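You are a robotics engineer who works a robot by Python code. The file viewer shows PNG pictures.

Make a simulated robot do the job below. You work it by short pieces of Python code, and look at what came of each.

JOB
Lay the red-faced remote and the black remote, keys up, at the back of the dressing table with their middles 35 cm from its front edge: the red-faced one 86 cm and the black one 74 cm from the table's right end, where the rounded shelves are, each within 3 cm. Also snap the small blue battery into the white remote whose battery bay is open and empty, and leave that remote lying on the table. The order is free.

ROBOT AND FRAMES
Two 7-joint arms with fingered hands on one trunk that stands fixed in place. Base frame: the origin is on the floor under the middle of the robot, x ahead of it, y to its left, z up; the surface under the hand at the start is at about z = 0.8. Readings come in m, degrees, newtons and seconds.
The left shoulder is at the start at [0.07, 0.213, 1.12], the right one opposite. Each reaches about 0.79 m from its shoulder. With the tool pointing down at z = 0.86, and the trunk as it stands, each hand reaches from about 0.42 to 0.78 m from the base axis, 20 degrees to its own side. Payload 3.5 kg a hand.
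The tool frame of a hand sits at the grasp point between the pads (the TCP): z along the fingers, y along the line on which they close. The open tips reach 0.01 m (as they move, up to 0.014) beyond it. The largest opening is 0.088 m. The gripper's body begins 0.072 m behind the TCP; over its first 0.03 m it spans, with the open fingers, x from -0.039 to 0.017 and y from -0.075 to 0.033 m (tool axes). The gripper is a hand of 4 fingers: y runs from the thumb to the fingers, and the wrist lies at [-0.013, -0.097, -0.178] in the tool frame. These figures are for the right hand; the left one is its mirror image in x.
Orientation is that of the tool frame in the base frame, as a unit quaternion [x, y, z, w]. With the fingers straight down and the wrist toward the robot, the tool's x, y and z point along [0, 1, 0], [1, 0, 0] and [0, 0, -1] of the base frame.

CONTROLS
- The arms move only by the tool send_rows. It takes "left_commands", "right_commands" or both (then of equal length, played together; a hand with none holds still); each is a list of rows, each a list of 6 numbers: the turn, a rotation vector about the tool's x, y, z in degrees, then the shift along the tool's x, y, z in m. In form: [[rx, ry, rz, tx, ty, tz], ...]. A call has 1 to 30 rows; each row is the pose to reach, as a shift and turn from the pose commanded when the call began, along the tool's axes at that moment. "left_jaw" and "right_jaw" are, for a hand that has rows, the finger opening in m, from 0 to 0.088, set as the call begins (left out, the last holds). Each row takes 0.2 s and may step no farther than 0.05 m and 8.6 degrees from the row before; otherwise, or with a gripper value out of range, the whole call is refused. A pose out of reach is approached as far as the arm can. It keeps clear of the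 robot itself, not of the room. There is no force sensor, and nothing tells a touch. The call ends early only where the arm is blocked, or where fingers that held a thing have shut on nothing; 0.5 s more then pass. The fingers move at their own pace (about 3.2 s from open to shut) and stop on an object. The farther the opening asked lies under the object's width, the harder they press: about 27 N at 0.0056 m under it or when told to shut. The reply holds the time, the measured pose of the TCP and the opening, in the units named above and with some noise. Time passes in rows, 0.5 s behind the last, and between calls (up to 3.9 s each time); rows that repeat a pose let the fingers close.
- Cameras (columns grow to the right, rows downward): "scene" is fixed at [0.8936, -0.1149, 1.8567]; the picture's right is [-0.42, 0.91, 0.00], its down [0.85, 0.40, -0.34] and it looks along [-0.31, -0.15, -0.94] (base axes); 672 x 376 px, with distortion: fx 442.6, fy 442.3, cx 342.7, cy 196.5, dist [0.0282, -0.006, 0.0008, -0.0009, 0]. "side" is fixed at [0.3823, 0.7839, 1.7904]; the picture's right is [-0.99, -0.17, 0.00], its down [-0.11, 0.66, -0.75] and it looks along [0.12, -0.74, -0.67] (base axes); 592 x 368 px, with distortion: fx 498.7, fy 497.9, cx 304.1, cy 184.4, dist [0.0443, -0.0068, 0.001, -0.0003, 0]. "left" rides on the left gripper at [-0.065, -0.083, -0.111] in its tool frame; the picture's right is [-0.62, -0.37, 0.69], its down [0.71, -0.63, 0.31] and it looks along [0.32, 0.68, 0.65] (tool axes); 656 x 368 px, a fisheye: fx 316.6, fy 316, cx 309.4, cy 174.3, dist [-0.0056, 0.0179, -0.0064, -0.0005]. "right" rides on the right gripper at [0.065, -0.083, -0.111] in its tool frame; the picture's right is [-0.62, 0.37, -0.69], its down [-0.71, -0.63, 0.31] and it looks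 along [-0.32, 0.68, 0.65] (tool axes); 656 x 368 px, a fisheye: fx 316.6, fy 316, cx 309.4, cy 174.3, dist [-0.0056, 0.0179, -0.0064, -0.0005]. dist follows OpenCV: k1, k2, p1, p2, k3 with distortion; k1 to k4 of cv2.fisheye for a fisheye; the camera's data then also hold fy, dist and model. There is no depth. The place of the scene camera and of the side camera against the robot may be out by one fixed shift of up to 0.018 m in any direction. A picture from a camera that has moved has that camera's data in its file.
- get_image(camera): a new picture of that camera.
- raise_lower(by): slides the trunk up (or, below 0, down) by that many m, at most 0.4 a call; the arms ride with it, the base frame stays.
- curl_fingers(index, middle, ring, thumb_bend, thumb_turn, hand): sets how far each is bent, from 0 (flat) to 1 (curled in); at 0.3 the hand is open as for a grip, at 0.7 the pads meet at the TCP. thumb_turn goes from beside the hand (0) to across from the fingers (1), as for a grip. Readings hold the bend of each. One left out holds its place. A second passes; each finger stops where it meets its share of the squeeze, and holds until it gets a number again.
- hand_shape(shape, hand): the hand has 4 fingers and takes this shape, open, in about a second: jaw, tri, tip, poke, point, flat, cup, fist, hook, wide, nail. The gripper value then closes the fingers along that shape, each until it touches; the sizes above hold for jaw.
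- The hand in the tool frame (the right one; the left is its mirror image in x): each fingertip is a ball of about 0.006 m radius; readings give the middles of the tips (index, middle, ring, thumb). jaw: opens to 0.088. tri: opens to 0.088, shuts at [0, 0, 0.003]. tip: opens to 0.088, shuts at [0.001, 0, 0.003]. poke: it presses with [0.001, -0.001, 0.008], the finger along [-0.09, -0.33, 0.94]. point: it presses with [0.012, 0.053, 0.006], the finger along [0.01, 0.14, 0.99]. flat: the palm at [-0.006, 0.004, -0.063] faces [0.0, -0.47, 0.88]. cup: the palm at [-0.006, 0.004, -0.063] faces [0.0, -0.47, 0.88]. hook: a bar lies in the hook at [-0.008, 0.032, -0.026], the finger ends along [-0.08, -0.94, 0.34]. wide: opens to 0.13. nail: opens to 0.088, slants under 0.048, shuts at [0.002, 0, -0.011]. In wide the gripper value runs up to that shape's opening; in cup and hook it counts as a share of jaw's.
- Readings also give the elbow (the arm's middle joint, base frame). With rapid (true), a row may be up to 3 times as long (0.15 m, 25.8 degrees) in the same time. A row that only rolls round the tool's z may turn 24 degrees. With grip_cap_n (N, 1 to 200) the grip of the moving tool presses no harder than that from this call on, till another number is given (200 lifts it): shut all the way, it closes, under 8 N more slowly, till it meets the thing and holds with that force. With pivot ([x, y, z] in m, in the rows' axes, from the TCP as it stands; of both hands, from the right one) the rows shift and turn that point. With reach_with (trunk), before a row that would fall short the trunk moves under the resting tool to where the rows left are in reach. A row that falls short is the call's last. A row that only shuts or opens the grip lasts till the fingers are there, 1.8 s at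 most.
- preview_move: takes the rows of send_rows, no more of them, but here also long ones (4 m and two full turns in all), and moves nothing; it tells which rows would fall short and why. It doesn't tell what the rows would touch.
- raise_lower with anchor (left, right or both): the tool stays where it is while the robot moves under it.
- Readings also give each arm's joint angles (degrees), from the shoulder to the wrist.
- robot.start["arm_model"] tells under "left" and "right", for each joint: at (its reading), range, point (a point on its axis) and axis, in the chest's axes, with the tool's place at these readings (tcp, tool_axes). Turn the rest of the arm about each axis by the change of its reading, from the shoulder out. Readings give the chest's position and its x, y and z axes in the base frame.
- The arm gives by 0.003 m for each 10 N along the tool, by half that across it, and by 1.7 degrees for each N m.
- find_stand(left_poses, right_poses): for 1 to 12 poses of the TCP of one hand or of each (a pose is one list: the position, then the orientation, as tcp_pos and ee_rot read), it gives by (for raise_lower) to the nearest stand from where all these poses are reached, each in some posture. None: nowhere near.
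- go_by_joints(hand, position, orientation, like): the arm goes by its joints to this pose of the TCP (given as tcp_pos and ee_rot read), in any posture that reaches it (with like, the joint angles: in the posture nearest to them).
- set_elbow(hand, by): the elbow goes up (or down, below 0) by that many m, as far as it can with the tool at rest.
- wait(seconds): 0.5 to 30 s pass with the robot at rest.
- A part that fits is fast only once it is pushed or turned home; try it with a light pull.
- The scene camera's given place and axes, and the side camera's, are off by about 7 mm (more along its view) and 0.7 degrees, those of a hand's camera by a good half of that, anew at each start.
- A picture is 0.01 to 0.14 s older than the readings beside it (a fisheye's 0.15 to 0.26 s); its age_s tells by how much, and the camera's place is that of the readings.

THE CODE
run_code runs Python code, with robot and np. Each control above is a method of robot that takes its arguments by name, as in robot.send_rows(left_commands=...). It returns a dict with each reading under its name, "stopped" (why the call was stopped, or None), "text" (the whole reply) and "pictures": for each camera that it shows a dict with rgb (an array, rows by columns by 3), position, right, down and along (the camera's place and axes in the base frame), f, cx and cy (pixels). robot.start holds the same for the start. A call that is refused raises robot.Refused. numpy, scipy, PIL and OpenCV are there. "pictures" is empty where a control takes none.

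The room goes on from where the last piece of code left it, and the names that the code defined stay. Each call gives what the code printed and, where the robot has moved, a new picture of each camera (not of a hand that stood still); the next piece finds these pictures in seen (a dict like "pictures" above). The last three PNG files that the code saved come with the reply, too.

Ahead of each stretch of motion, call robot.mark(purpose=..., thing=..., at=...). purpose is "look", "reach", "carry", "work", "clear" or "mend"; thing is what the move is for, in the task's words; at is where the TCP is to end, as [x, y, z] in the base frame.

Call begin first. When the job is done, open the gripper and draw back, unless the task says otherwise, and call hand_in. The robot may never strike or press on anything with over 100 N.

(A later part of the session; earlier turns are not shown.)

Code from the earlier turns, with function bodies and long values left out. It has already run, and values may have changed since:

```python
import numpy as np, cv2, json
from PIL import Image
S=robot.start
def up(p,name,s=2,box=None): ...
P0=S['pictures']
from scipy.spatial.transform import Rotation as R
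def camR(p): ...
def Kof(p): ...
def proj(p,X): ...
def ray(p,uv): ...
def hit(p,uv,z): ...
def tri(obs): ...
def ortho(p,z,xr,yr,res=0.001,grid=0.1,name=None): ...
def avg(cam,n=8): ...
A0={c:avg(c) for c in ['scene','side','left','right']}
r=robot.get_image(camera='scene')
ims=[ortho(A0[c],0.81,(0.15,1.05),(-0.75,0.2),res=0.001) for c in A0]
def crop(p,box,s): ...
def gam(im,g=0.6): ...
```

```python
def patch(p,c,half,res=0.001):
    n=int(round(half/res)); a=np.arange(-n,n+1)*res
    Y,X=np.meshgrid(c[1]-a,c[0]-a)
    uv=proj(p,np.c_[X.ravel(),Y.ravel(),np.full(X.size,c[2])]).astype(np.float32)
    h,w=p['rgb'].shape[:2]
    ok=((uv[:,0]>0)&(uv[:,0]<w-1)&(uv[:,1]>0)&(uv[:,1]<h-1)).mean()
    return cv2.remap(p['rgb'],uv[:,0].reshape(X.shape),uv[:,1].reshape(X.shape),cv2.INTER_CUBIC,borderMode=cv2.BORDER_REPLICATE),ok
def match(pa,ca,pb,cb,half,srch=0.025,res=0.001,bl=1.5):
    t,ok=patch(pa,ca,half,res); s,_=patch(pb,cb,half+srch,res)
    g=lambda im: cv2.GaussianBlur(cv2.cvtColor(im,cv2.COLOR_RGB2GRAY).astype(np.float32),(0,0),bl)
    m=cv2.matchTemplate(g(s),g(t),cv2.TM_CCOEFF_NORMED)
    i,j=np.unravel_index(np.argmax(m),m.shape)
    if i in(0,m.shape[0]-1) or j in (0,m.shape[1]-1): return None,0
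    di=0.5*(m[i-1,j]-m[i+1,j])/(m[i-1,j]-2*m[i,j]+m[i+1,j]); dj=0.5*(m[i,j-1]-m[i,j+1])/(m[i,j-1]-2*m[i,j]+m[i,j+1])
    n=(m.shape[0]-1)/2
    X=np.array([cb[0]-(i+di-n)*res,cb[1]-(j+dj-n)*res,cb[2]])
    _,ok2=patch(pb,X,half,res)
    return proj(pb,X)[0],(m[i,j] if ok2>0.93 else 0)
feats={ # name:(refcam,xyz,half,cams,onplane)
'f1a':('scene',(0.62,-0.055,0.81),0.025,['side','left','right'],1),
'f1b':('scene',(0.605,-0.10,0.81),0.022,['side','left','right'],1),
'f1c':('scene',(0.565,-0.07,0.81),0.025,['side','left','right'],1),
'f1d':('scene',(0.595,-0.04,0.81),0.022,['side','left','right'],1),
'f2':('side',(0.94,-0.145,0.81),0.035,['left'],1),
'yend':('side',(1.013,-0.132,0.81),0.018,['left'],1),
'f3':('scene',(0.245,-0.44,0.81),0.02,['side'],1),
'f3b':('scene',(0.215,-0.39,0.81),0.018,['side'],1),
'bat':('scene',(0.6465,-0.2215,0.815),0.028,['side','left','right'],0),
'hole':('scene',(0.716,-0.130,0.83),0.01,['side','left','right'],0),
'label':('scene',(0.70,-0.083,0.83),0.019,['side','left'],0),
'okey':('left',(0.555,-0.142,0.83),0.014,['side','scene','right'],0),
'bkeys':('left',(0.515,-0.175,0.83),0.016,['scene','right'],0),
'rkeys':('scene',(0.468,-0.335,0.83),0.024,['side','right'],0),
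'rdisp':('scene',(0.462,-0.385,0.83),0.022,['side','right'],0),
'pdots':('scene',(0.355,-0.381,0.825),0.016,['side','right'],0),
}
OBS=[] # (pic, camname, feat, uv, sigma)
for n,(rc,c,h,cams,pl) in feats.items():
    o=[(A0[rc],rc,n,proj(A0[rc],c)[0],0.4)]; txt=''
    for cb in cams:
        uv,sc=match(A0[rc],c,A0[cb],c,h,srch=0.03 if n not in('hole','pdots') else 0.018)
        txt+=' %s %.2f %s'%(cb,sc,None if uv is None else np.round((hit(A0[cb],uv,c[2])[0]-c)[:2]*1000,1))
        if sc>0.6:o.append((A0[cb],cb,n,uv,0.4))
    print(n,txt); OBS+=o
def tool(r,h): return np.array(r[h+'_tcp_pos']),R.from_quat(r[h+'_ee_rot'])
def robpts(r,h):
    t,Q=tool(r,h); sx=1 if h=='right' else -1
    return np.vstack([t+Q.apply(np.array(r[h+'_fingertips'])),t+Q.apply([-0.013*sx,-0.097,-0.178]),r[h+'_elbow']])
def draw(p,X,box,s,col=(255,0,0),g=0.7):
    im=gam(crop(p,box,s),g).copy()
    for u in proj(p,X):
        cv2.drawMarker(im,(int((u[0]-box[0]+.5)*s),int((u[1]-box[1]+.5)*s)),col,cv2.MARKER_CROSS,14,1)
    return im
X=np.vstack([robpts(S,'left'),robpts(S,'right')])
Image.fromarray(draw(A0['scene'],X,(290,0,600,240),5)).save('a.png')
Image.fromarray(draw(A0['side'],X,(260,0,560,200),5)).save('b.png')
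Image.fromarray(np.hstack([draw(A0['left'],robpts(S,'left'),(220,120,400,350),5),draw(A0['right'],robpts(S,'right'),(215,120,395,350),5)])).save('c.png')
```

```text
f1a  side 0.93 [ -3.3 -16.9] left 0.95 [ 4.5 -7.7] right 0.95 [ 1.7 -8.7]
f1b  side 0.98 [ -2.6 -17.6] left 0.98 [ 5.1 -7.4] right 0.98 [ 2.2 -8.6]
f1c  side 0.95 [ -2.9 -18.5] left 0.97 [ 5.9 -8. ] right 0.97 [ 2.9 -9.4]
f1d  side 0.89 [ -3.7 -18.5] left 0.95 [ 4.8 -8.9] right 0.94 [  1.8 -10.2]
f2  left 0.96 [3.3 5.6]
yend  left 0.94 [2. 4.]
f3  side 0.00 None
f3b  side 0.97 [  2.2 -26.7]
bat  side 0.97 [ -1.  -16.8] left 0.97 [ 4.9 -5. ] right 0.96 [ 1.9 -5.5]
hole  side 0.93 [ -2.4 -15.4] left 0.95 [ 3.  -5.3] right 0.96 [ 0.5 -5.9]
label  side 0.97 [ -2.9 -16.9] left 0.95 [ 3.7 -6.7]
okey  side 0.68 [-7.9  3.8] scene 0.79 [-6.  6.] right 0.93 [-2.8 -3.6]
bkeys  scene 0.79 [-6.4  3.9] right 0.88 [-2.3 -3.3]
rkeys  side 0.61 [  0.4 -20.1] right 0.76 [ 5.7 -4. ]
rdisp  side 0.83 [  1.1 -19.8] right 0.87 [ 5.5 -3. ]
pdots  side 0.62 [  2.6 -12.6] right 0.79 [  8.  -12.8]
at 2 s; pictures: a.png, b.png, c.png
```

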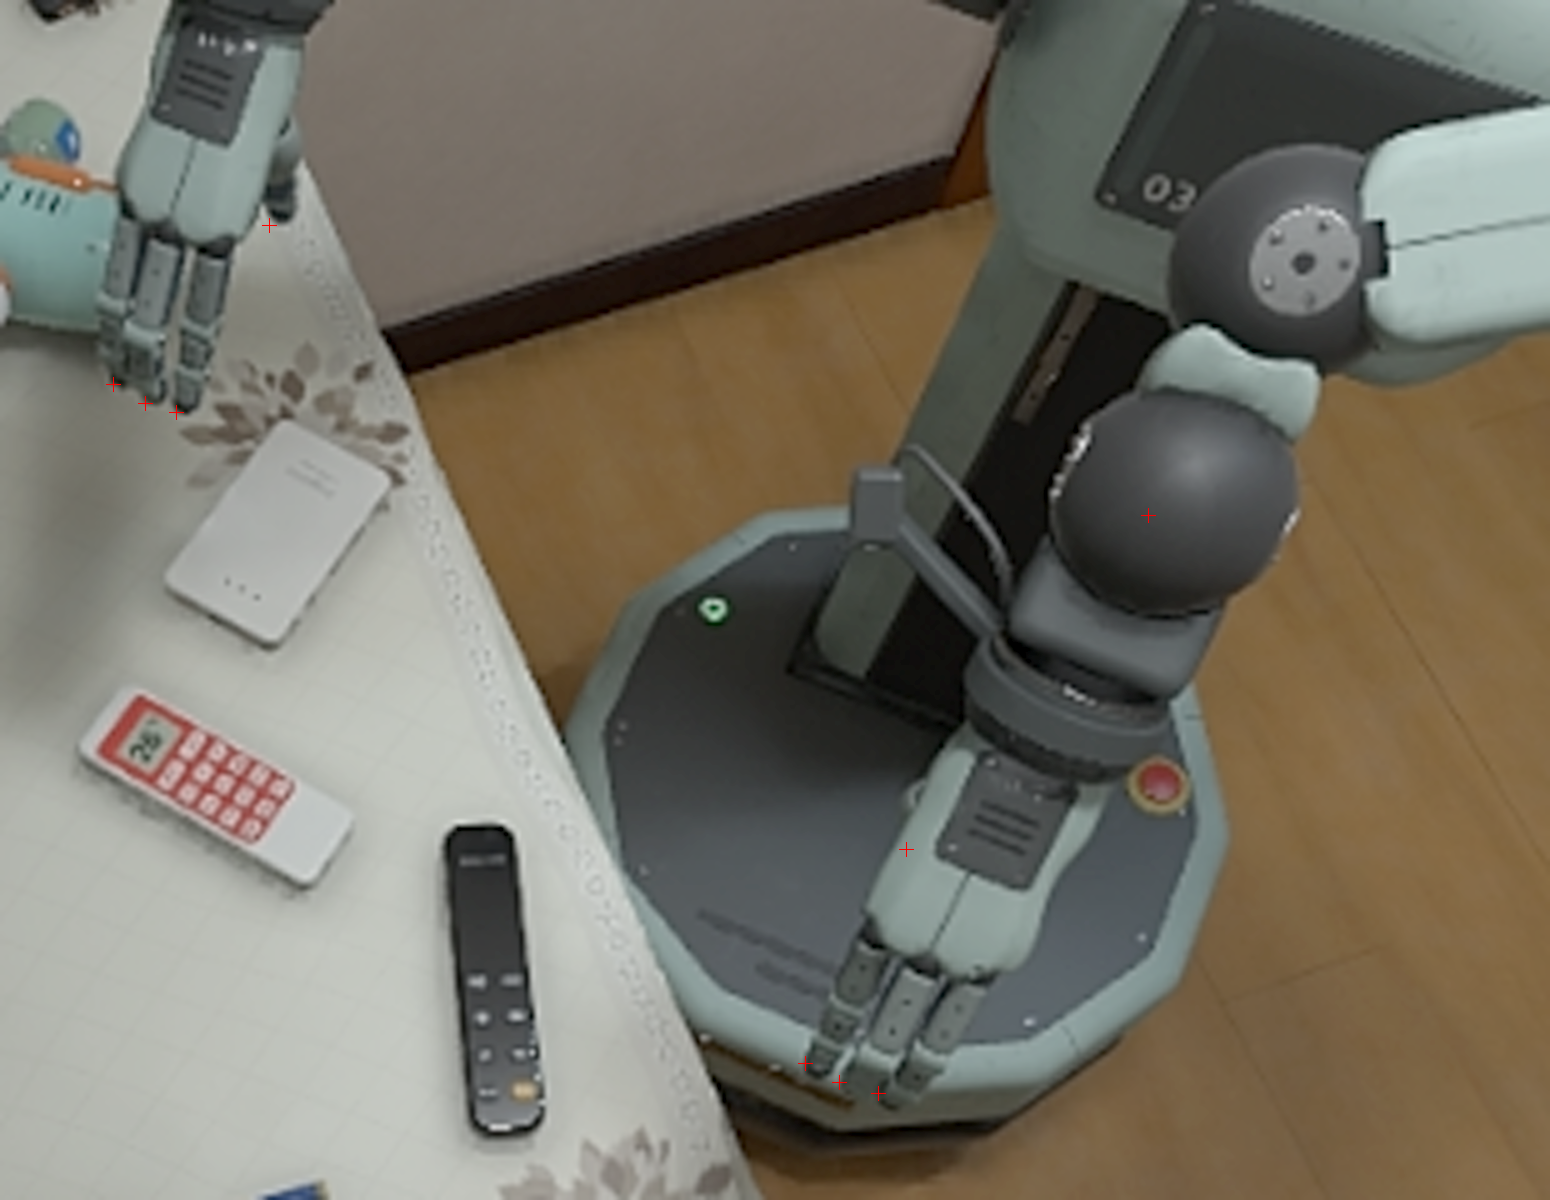

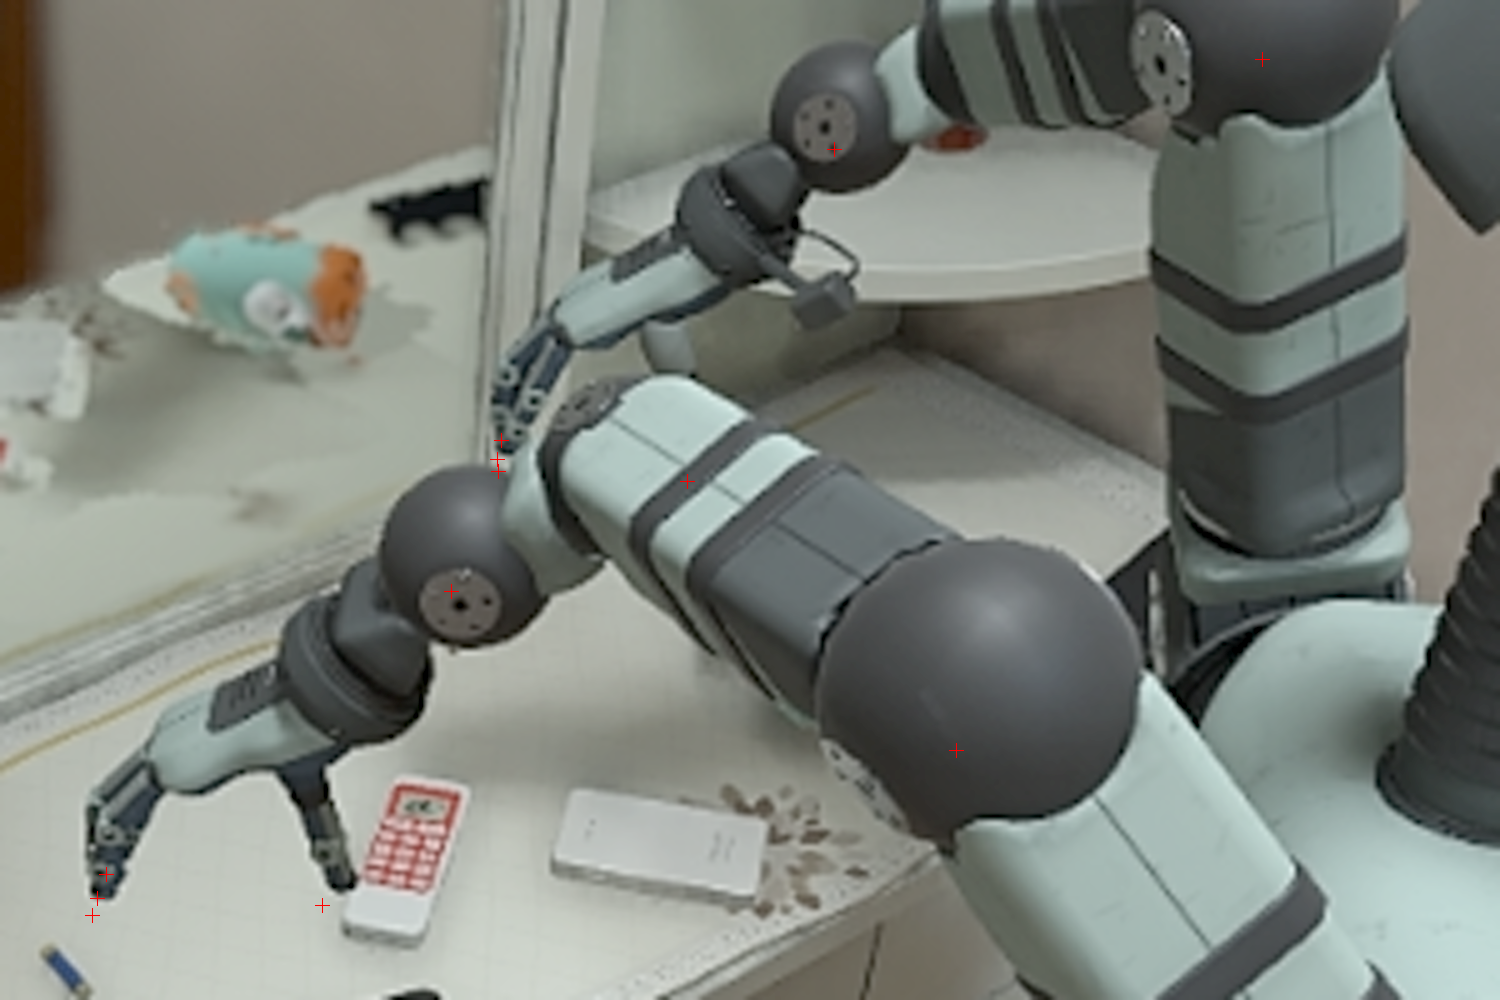

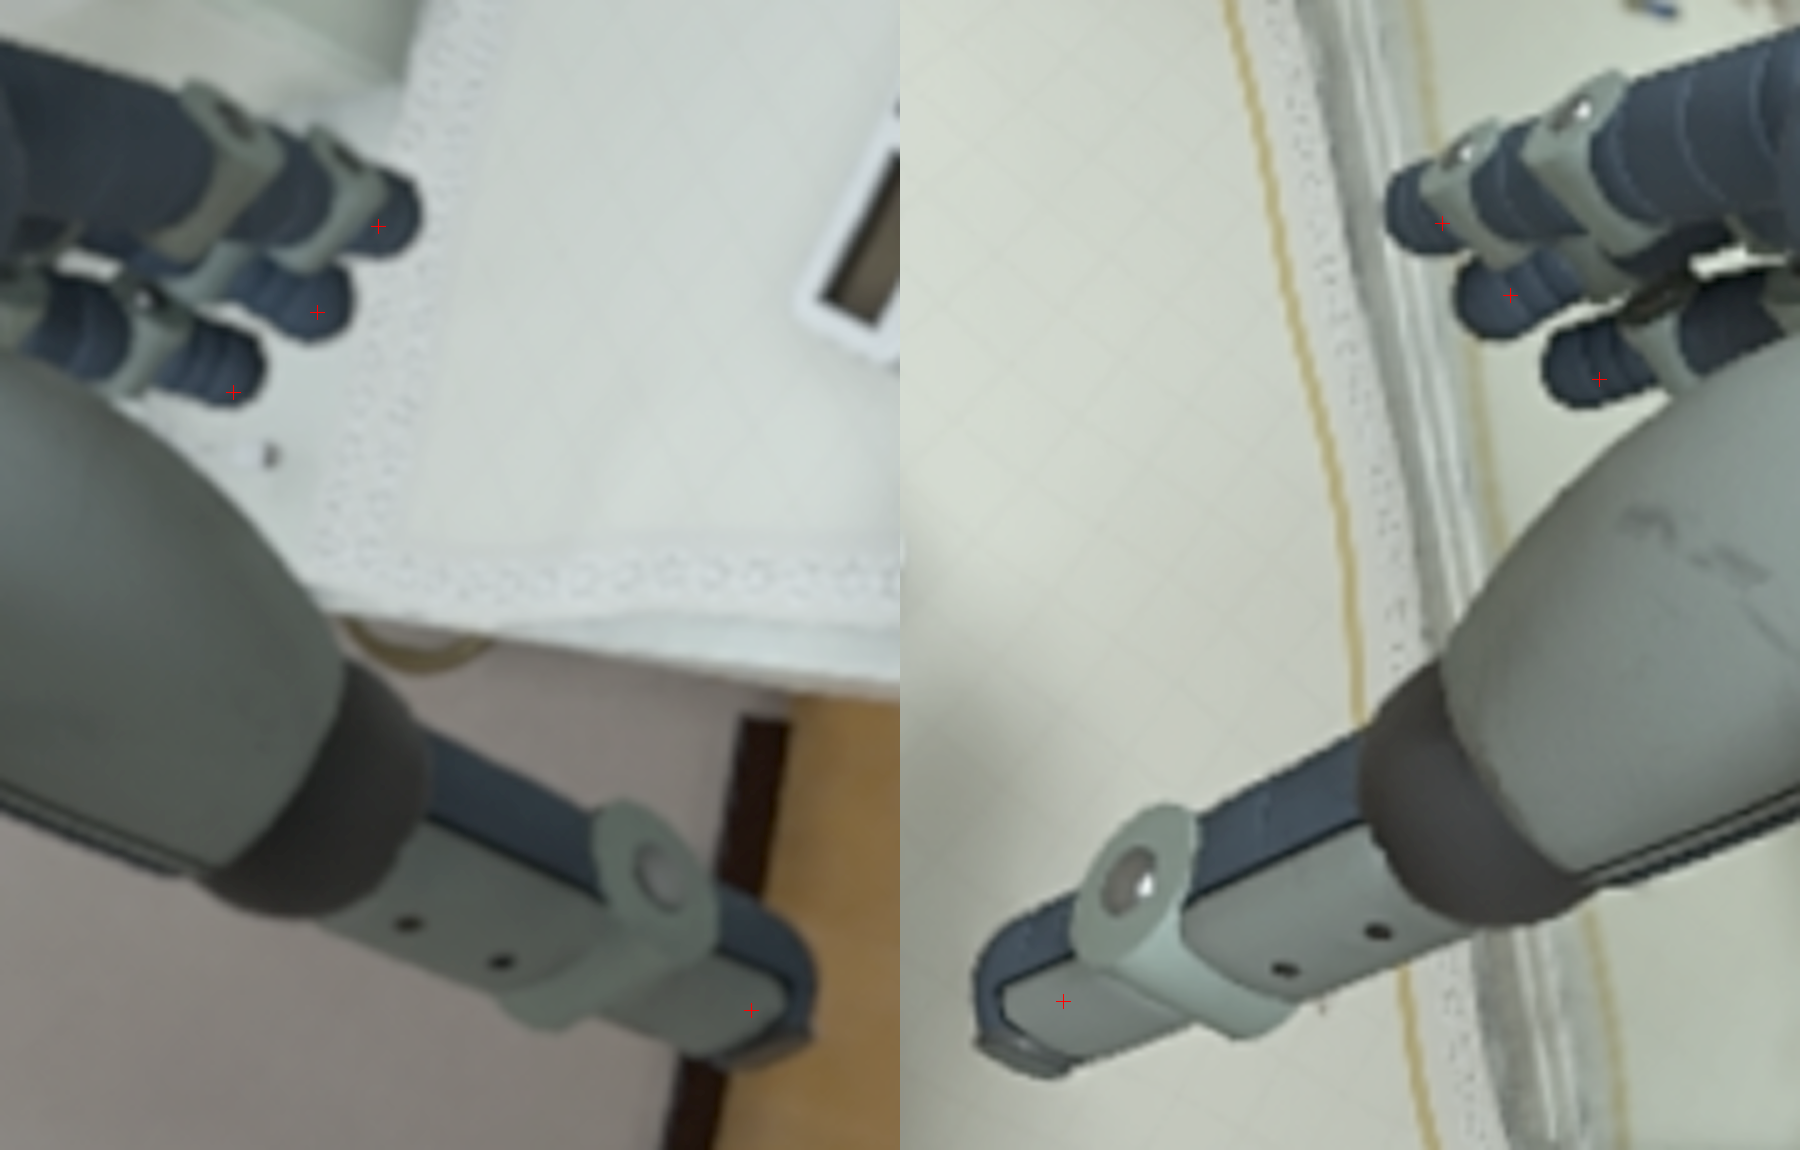

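```python
from scipy.optimize import least_squares
def cp(x,y,o,s): return np.array([o[0]+x/s-.5,o[1]+y/s-.5])
TIP=np.array([[0.005,0.049,0.002],[-0.0087,0.05,0.003],[-0.0232,0.0495,0.0],[0.0002,-0.0497,0.001]])
def rp(r,h):
    t,Q=tool(r,h); sx=np.array([1 if h=='right' else -1,1,1])
    return np.vstack([t+Q.apply(TIP*sx),t+Q.apply(np.array([-0.013,-0.097,-0.178])*sx),r[h+'_elbow']])
L,Rr=rp(S,'left'),rp(S,'right')
KN=[] # pic, cam, X, uv, sigma
KN+=[(A0['scene'],'scene',L[4],cp(1174,502,(290,0),5),0.7),(A0['scene'],'scene',Rr[0],cp(186,398,(290,0),5),1),(A0['scene'],'scene',Rr[1],cp(153,391,(290,0),5),1),(A0['scene'],'scene',Rr[3],cp(281,208,(290,0),5),1)]
KN+=[(A0['side'],'side',L[4],cp(470,556,(260,0),5),0.7),(A0['side'],'side',Rr[4],cp(845,117,(260,0),5),0.7),(A0['side'],'side',L[5],cp(979,700,(260,0),5),1.2),(A0['side'],'side',L[3],cp(342,879,(260,0),5),0.8),(A0['side'],'side',L[2],cp(103,886,(260,0),5),1)]
for i,u in enumerate([(378,213),(311,299),(224,367),(735,990)]): KN.append((P0['left'],'left',L[i],cp(*u,(220,120),5),1 if i<3 else 2.5))
for i,u in enumerate([(530,210),(597,296),(684,366),(157,990)]): KN.append((P0['right'],'right',Rr[i],cp(*u,(215,120),5),1 if i<3 else 2.5))
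CAMS=['scene','side','left','right']
COR={c:np.zeros(6) for c in CAMS}
def cor(p,c,d=None):
    d=COR[c] if d is None else d
    M=camR(p); q=dict(p); q['position']=p['position']+M@d[3:]; M2=M@R.from_rotvec(d[:3]).as_matrix()
    q['right'],q['down'],q['along']=M2.T; return q
FP={n:np.array(v[1],float) for n,v in feats.items()}; ONP={n:v[4] for n,v in feats.items()}
ZT=0.81
def BA(verbose=True):
    global ZT
    names=[n for n in FP if sum(o[2]==n for o in OBS)>=2]
    def un(x): return {c:x[6*i:6*i+6] for i,c in enumerate(CAMS)},x[24],{n:x[25+3*i:28+3*i] for i,n in enumerate(names)}
    def f(x):
        C,z,F=un(x); r=[]; cache={}
        def cc(p,c):
            if id(p) not in cache: cache[id(p)]=cor(p,c,C[c])
            return cache[id(p)]
        for c in CAMS:
            s=(0.012,0.014) if c in('scene','side') else (0.006,0.003)
            r+=list(C[c][:3]/s[0])+list(C[c][3:]/s[1])
        for p,c,n,uv,s in OBS:
            if n in F: r+=list((proj(cc(p,c),F[n])[0]-uv)/s)
        for p,c,X,uv,s in KN: r+=list((proj(cc(p,c),X)[0]-uv)/s)
        for n in names:
            if ONP[n]: r.append((F[n][2]-z)/0.0007)
        return np.array(r)
    x0=np.r_[np.concatenate([COR[c] for c in CAMS]),ZT,np.concatenate([FP[n] for n in names])]
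    s=least_squares(f,x0,loss='soft_l1',f_scale=1.5,x_scale=0.005)
    C,ZT,F=un(s.x); COR.update(C); FP.update(F)
    sd=np.sqrt(np.diag(np.linalg.inv(s.jac.T@s.jac)))
    print('cost',s.cost,len(s.fun),'ZT',ZT,sd[24])
    for c in CAMS: print(c,np.degrees(C[c][:3]),C[c][3:]*1000)
    if verbose:
        for i,n in enumerate(names): print(n,F[n],np.round(sd[25+3*i:28+3*i]*1000,1),[(c,np.round(proj(cor(p,c),F[n])[0]-uv,1).tolist()) for p,c,m,uv,_ in OBS if m==n])
        print([(c,np.round(proj(cor(p,c),X)[0]-uv,1).tolist()) for p,c,X,uv,_ in KN])
BA()
print(r.keys())
```

```text
cost 41.29821814131469 163 ZT 0.8060318126938529 0.0019204171036208367
scene [-0.3975 -1.0922 -0.2158] [13.0274 -3.3295 11.2603]
side [ 0.161  -0.0897  0.5255] [-5.7226 14.4201  4.666 ]
left [-0.1792 -0.0281 -0.1454] [ 0.8879  1.2176 -1.4807]
right [-0.2052 -0.0687 -0.0665] [ 1.6162  0.0153 -2.546 ]
f1a [ 0.6238 -0.0618  0.8061] [1.4 1.1 2. ] [('scene', [0.1, -0.0]), ('side', [-0.1, -0.1]), ('left', [-0.0, 0.1]), ('right', [0.1, 0.1])]
f1b [ 0.6094 -0.1069  0.806 ] [1.3 1.  1.9] [('scene', [-0.1, -0.1]), ('side', [-0.1, -0.0]), ('left', [0.0, 0.1]), ('right', [0.1, -0.0])]
f1c [ 0.5696 -0.0775  0.806 ] [1.2 1.1 1.9] [('scene', [0.0, -0.1]), ('side', [-0.2, -0.0]), ('left', [0.0, 0.1]), ('right', [0.1, 0.0])]
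f1d [ 0.5988 -0.0479  0.806 ] [1.3 1.1 1.9] [('scene', [-0.1, -0.2]), ('side', [-0.2, 0.0]), ('left', [-0.1, 0.1]), ('right', [0.0, 0.0])]
f2 [ 0.9458 -0.1381  0.8061] [2.8 1.7 2. ] [('side', [-0.0, 0.1]), ('left', [0.0, -0.0])]
yend [ 1.0187 -0.1263  0.806 ] [3.2 1.9 2. ] [('side', [0.1, 0.1]), ('left', [-0.1, -0.1])]
f3b [ 0.2262 -0.3979  0.806 ] [1.8 1.9 2. ] [('scene', [-0.0, -0.2]), ('side', [-0.2, 0.1])]
bat [ 0.6513 -0.227   0.8111] [1.4 1.1 2. ] [('scene', [-0.1, -0.0]), ('side', [-0.0, 0.1]), ('left', [0.1, 0.2]), ('right', [0.2, -0.1])]
hole [ 0.7193 -0.1349  0.8266] [1.6 1.1 2. ] [('scene', [0.1, 0.0]), ('side', [-0.0, 0.1]), ('left', [0.1, -0.1]), ('right', [-0.1, -0.0])]
label [ 0.7031 -0.0888  0.8275] [1.6 1.1 2. ] [('scene', [-0.0, -0.1]), ('side', [-0.1, 0.0]), ('left', [-0.0, 0.0])]
okey [ 0.5553 -0.1425  0.8228] [1.3 1.  2. ] [('left', [-0.2, -0.0]), ('side', [0.5, -3.4]), ('scene', [-0.2, 0.8]), ('right', [-0.5, 0.1])]
bkeys [ 0.5143 -0.1765  0.8245] [1.2 1.  1.9] [('left', [0.1, -0.4]), ('scene', [0.5, 0.3]), ('right', [-0.3, 0.1])]
rkeys [ 0.4746 -0.3407  0.8254] [1.2 1.  2.2] [('scene', [0.2, -0.1]), ('side', [-0.0, 0.2]), ('right', [0.2, 0.0])]
rdisp [ 0.4688 -0.3908  0.8245] [1.2 1.2 2.3] [('scene', [0.2, -0.1]), ('side', [0.1, 0.3]), ('right', [0.2, -0.0])]
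pdots [ 0.3633 -0.3982  0.8088] [1.3 1.5 3.8] [('scene', [-3.3, 0.5]), ('side', [0.4, -1.1]), ('right', [-0.5, -0.1])]
[('scene', [-0.1, -0.0]), ('scene', [0.3, -0.2]), ('scene', [0.6, -0.6]), ('scene', [0.3, -0.3]), ('side', [-0.4, 0.2]), ('side', [0.1, 0.2]), ('side', [0.8, 0.0]), ('side', [-0.3, -0.1]), ('side', [0.9, 0.6]), ('left', [-0.3, 0.3]), ('left', [0.0, -1.0]), ('left', [0.2, 1.0]), ('left', [1.0, -0.7]), ('right', [0.5, 0.3]), ('right', [0.2, -0.9]), ('right', [-0.0, 0.8]), ('right', [0.0, -2.2])]
dict_keys(['stopped', 'text', 'taken', 'pictures'])
at 2 s; pictures: none, as the robot has not moved
```

```python
OBS=[o for o in OBS if o[2]!='pdots' and not(o[2]=='okey' and o[1]=='side')]
BA(False)
C0={c:cor(A0[c],c) for c in CAMS}
def orthoF(p,z,O,ang,ur,vr,res=0.001,grid=0.05,g=0.7):
    # u to the right in the picture, v up ; ang = direction of v
    ev=np.array([np.cos(np.radians(ang)),np.sin(np.radians(ang))]); eu=np.array([ev[1],-ev[0]])
    U,V=np.meshgrid(np.arange(ur[0],ur[1],res),np.arange(vr[1],vr[0],-res))
    XY=np.array(O[:2])+U.reshape(-1,1)*eu+V.reshape(-1,1)*ev
    uv=proj(p,np.c_[XY,np.full(len(XY),z)]).astype(np.float32)
    im=gam(cv2.remap(p['rgb'],uv[:,0].reshape(U.shape),uv[:,1].reshape(U.shape),cv2.INTER_CUBIC),g)
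    if grid:
        ov=im.copy();T=[]
        for v in np.arange(np.ceil(vr[0]/grid-1e-6)*grid,vr[1],grid):
            r=int(round((vr[1]-v)/res)); cv2.line(ov,(0,r),(im.shape[1],r),(0,0,255) if abs(v)>1e-6 else (255,0,0),1); T.append(('%d'%round(v*1000),(2,r-2)))
        for u in np.arange(np.ceil(ur[0]/grid-1e-6)*grid,ur[1],grid):
            c=int(round((u-ur[0])/res)); cv2.line(ov,(c,0),(c,im.shape[0]),(0,0,255) if abs(u)>1e-6 else (255,0,0),1); T.append(('%d'%round(u*1000),(c+2,12)))
        im=cv2.addWeighted(im,0.7,ov,0.3,0)
        for t,xy in T: cv2.putText(im,t,xy,0,0.4,(255,0,0),1)
    return im
Image.fromarray(orthoF(C0['side'],ZT,(0,0),-45,(-0.75,1.0),(0.3,0.9))).save('a.png')
Image.fromarray(orthoF(C0['scene'],ZT,(0,0),-45,(-0.75,1.0),(0.3,1.4))).save('b.png')
Image.fromarray(np.vstack([orthoF(C0[c],ZT,(0,0),-45,(-0.95,0.8),(0.3,0.9)) for c in ('left','right')])).save('c.png')
```

```text
cost 11.698162078220243 155 ZT 0.8052240843815311 0.0019020670230422605
scene [-0.3992 -0.8836 -0.1094] [ 9.3847 -3.3489 10.3371]
side [ 0.0542 -0.0984  0.5722] [-5.7581 12.7525  3.4599]
left [-0.2411 -0.0585 -0.1286] [ 0.9997  0.994  -1.8037]
right [-0.1729 -0.077  -0.1266] [ 1.6643  0.1242 -2.3597]
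at 2 s; pictures: a.png, b.png, c.png
```

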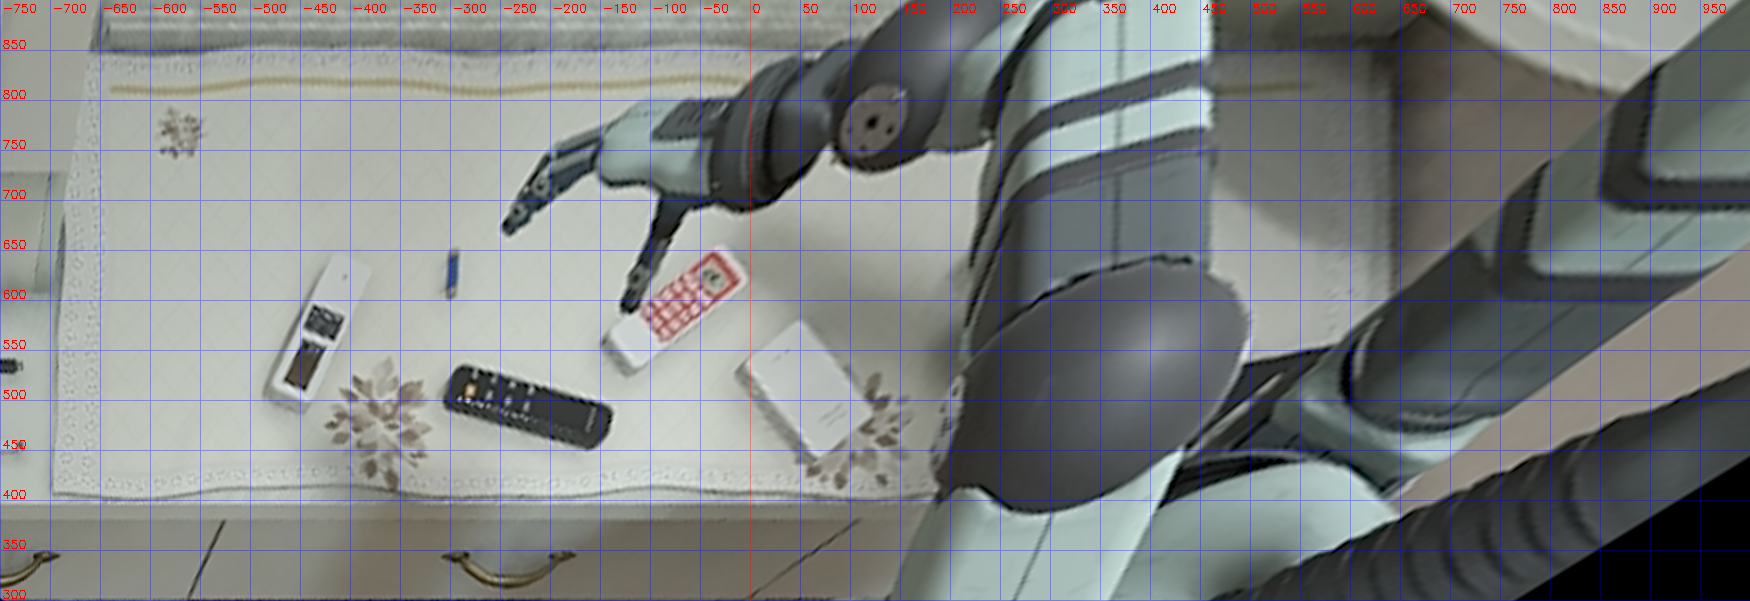

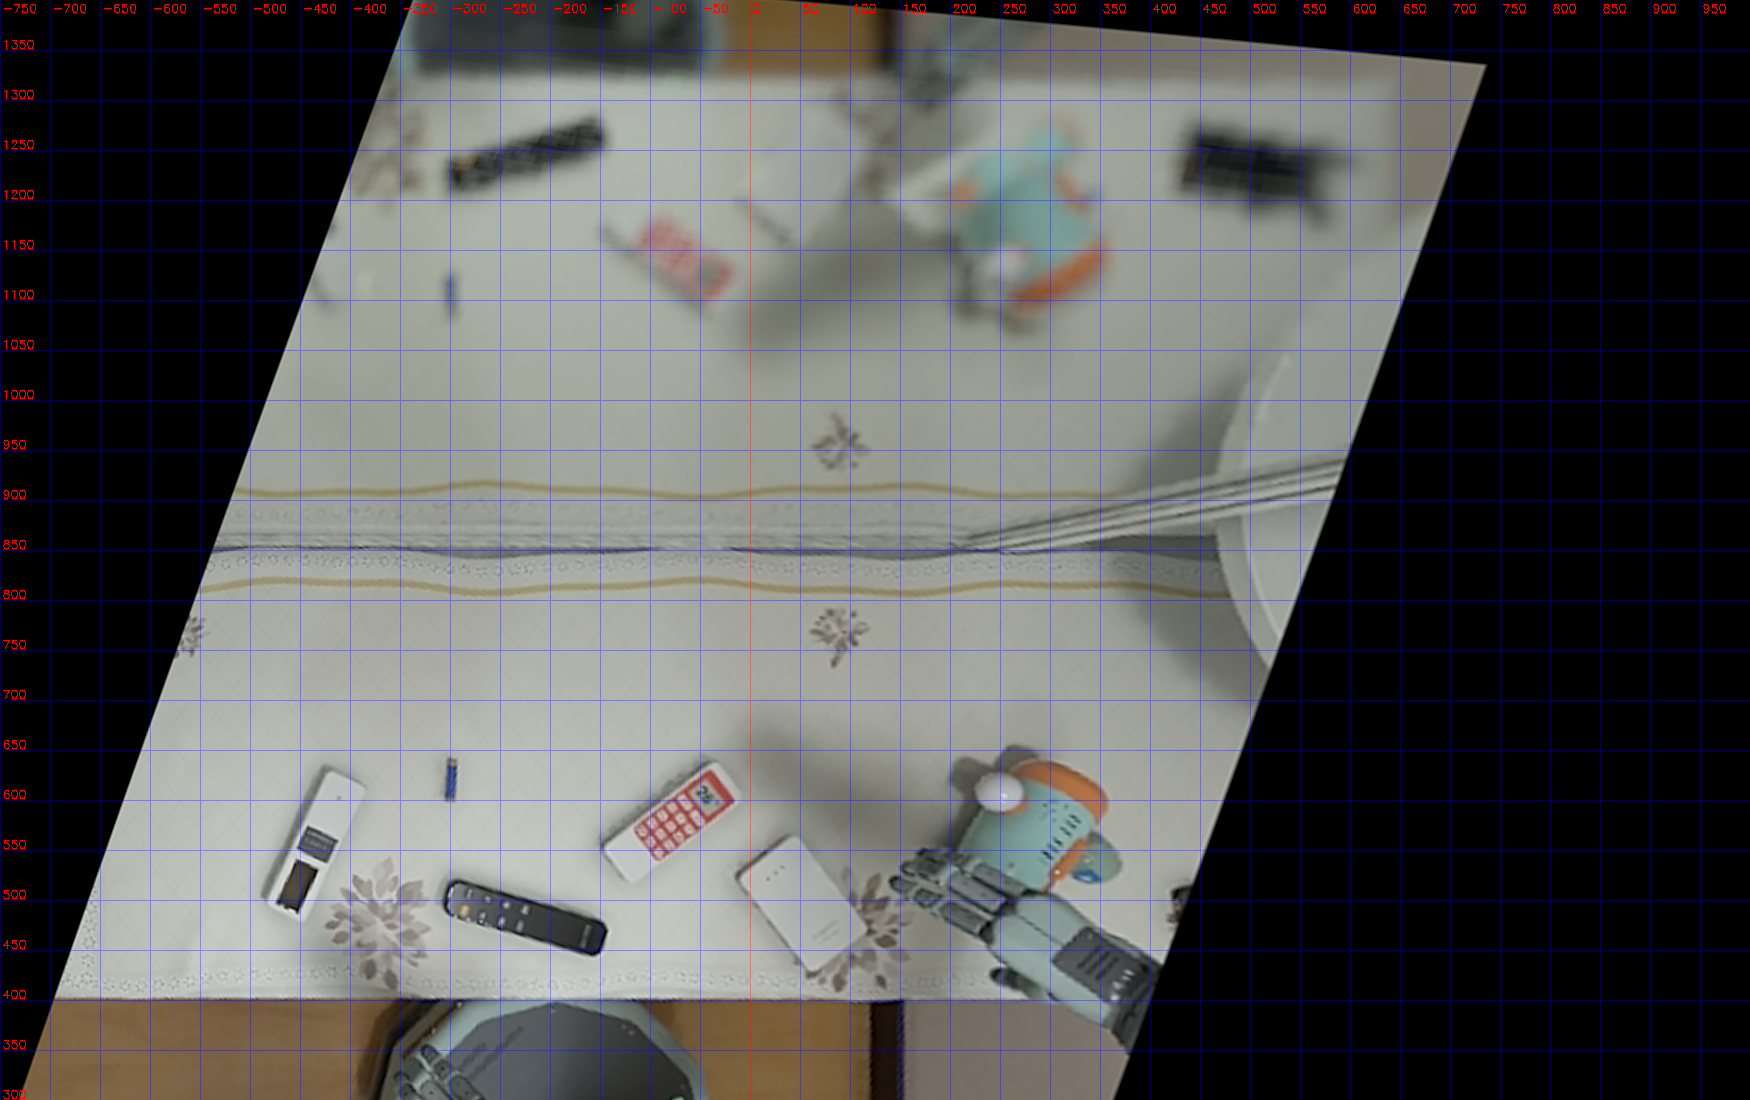

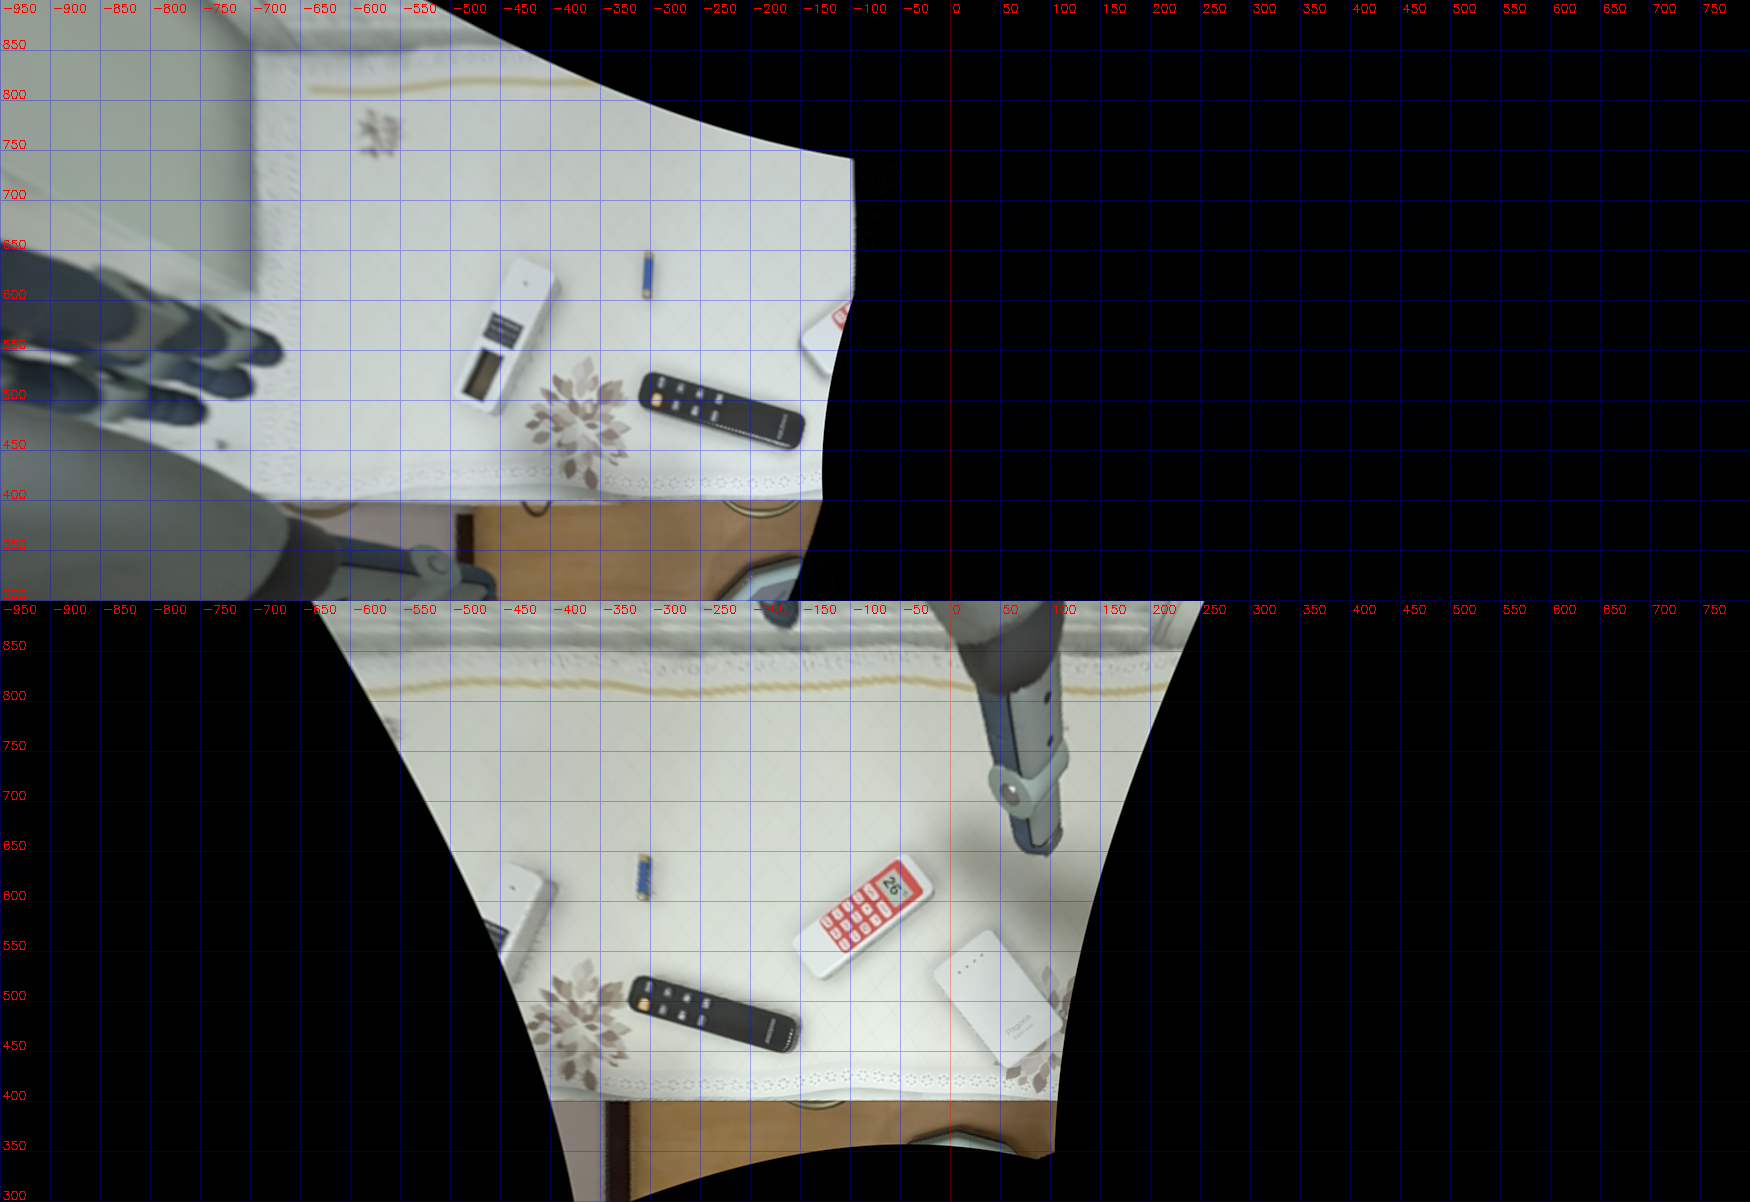

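```python
EV=np.array([1,-1,0])/2**.5; EU=np.array([-1,-1,0])/2**.5
def uvz(u,v,z): return EU*u+EV*v+[0,0,z]
def row(O,z,ang,ur,vr,pics,res=0.0004,grid=0.02,g=0.8): return np.hstack([orthoF(p,z,O,ang,ur,vr,res,grid,g) for p in pics])
a=row((0.472,-0.353),0.824,-96,(-0.05,0.05),(-0.1,0.1),[C0[c] for c in ('scene','side','right')])
b=row((0.503,-0.181),0.822,27.5,(-0.05,0.05),(-0.1,0.1),[C0[c] for c in CAMS])
Image.fromarray(np.hstack([a,b])).save('a.png')
Image.fromarray(row((0.703,-0.087),0.8265,-71,(-0.05,0.05),(-0.1,0.1),[C0[c] for c in CAMS[:3]],res=0.0002,grid=0.01)).save('b.png')
Image.fromarray(np.hstack([orthoF(C0['side'],ZT,(0,0),-45,(0.45,0.8),(0.5,0.95),res=0.0005,g=0.5),orthoF(C0['scene'],ZT,(0,0),-45,(0.45,0.8),(0.95,1.4),res=0.0005,g=0.8)])).save('c.png')
```

```text
at 2 s; pictures: a.png, b.png, c.png
```

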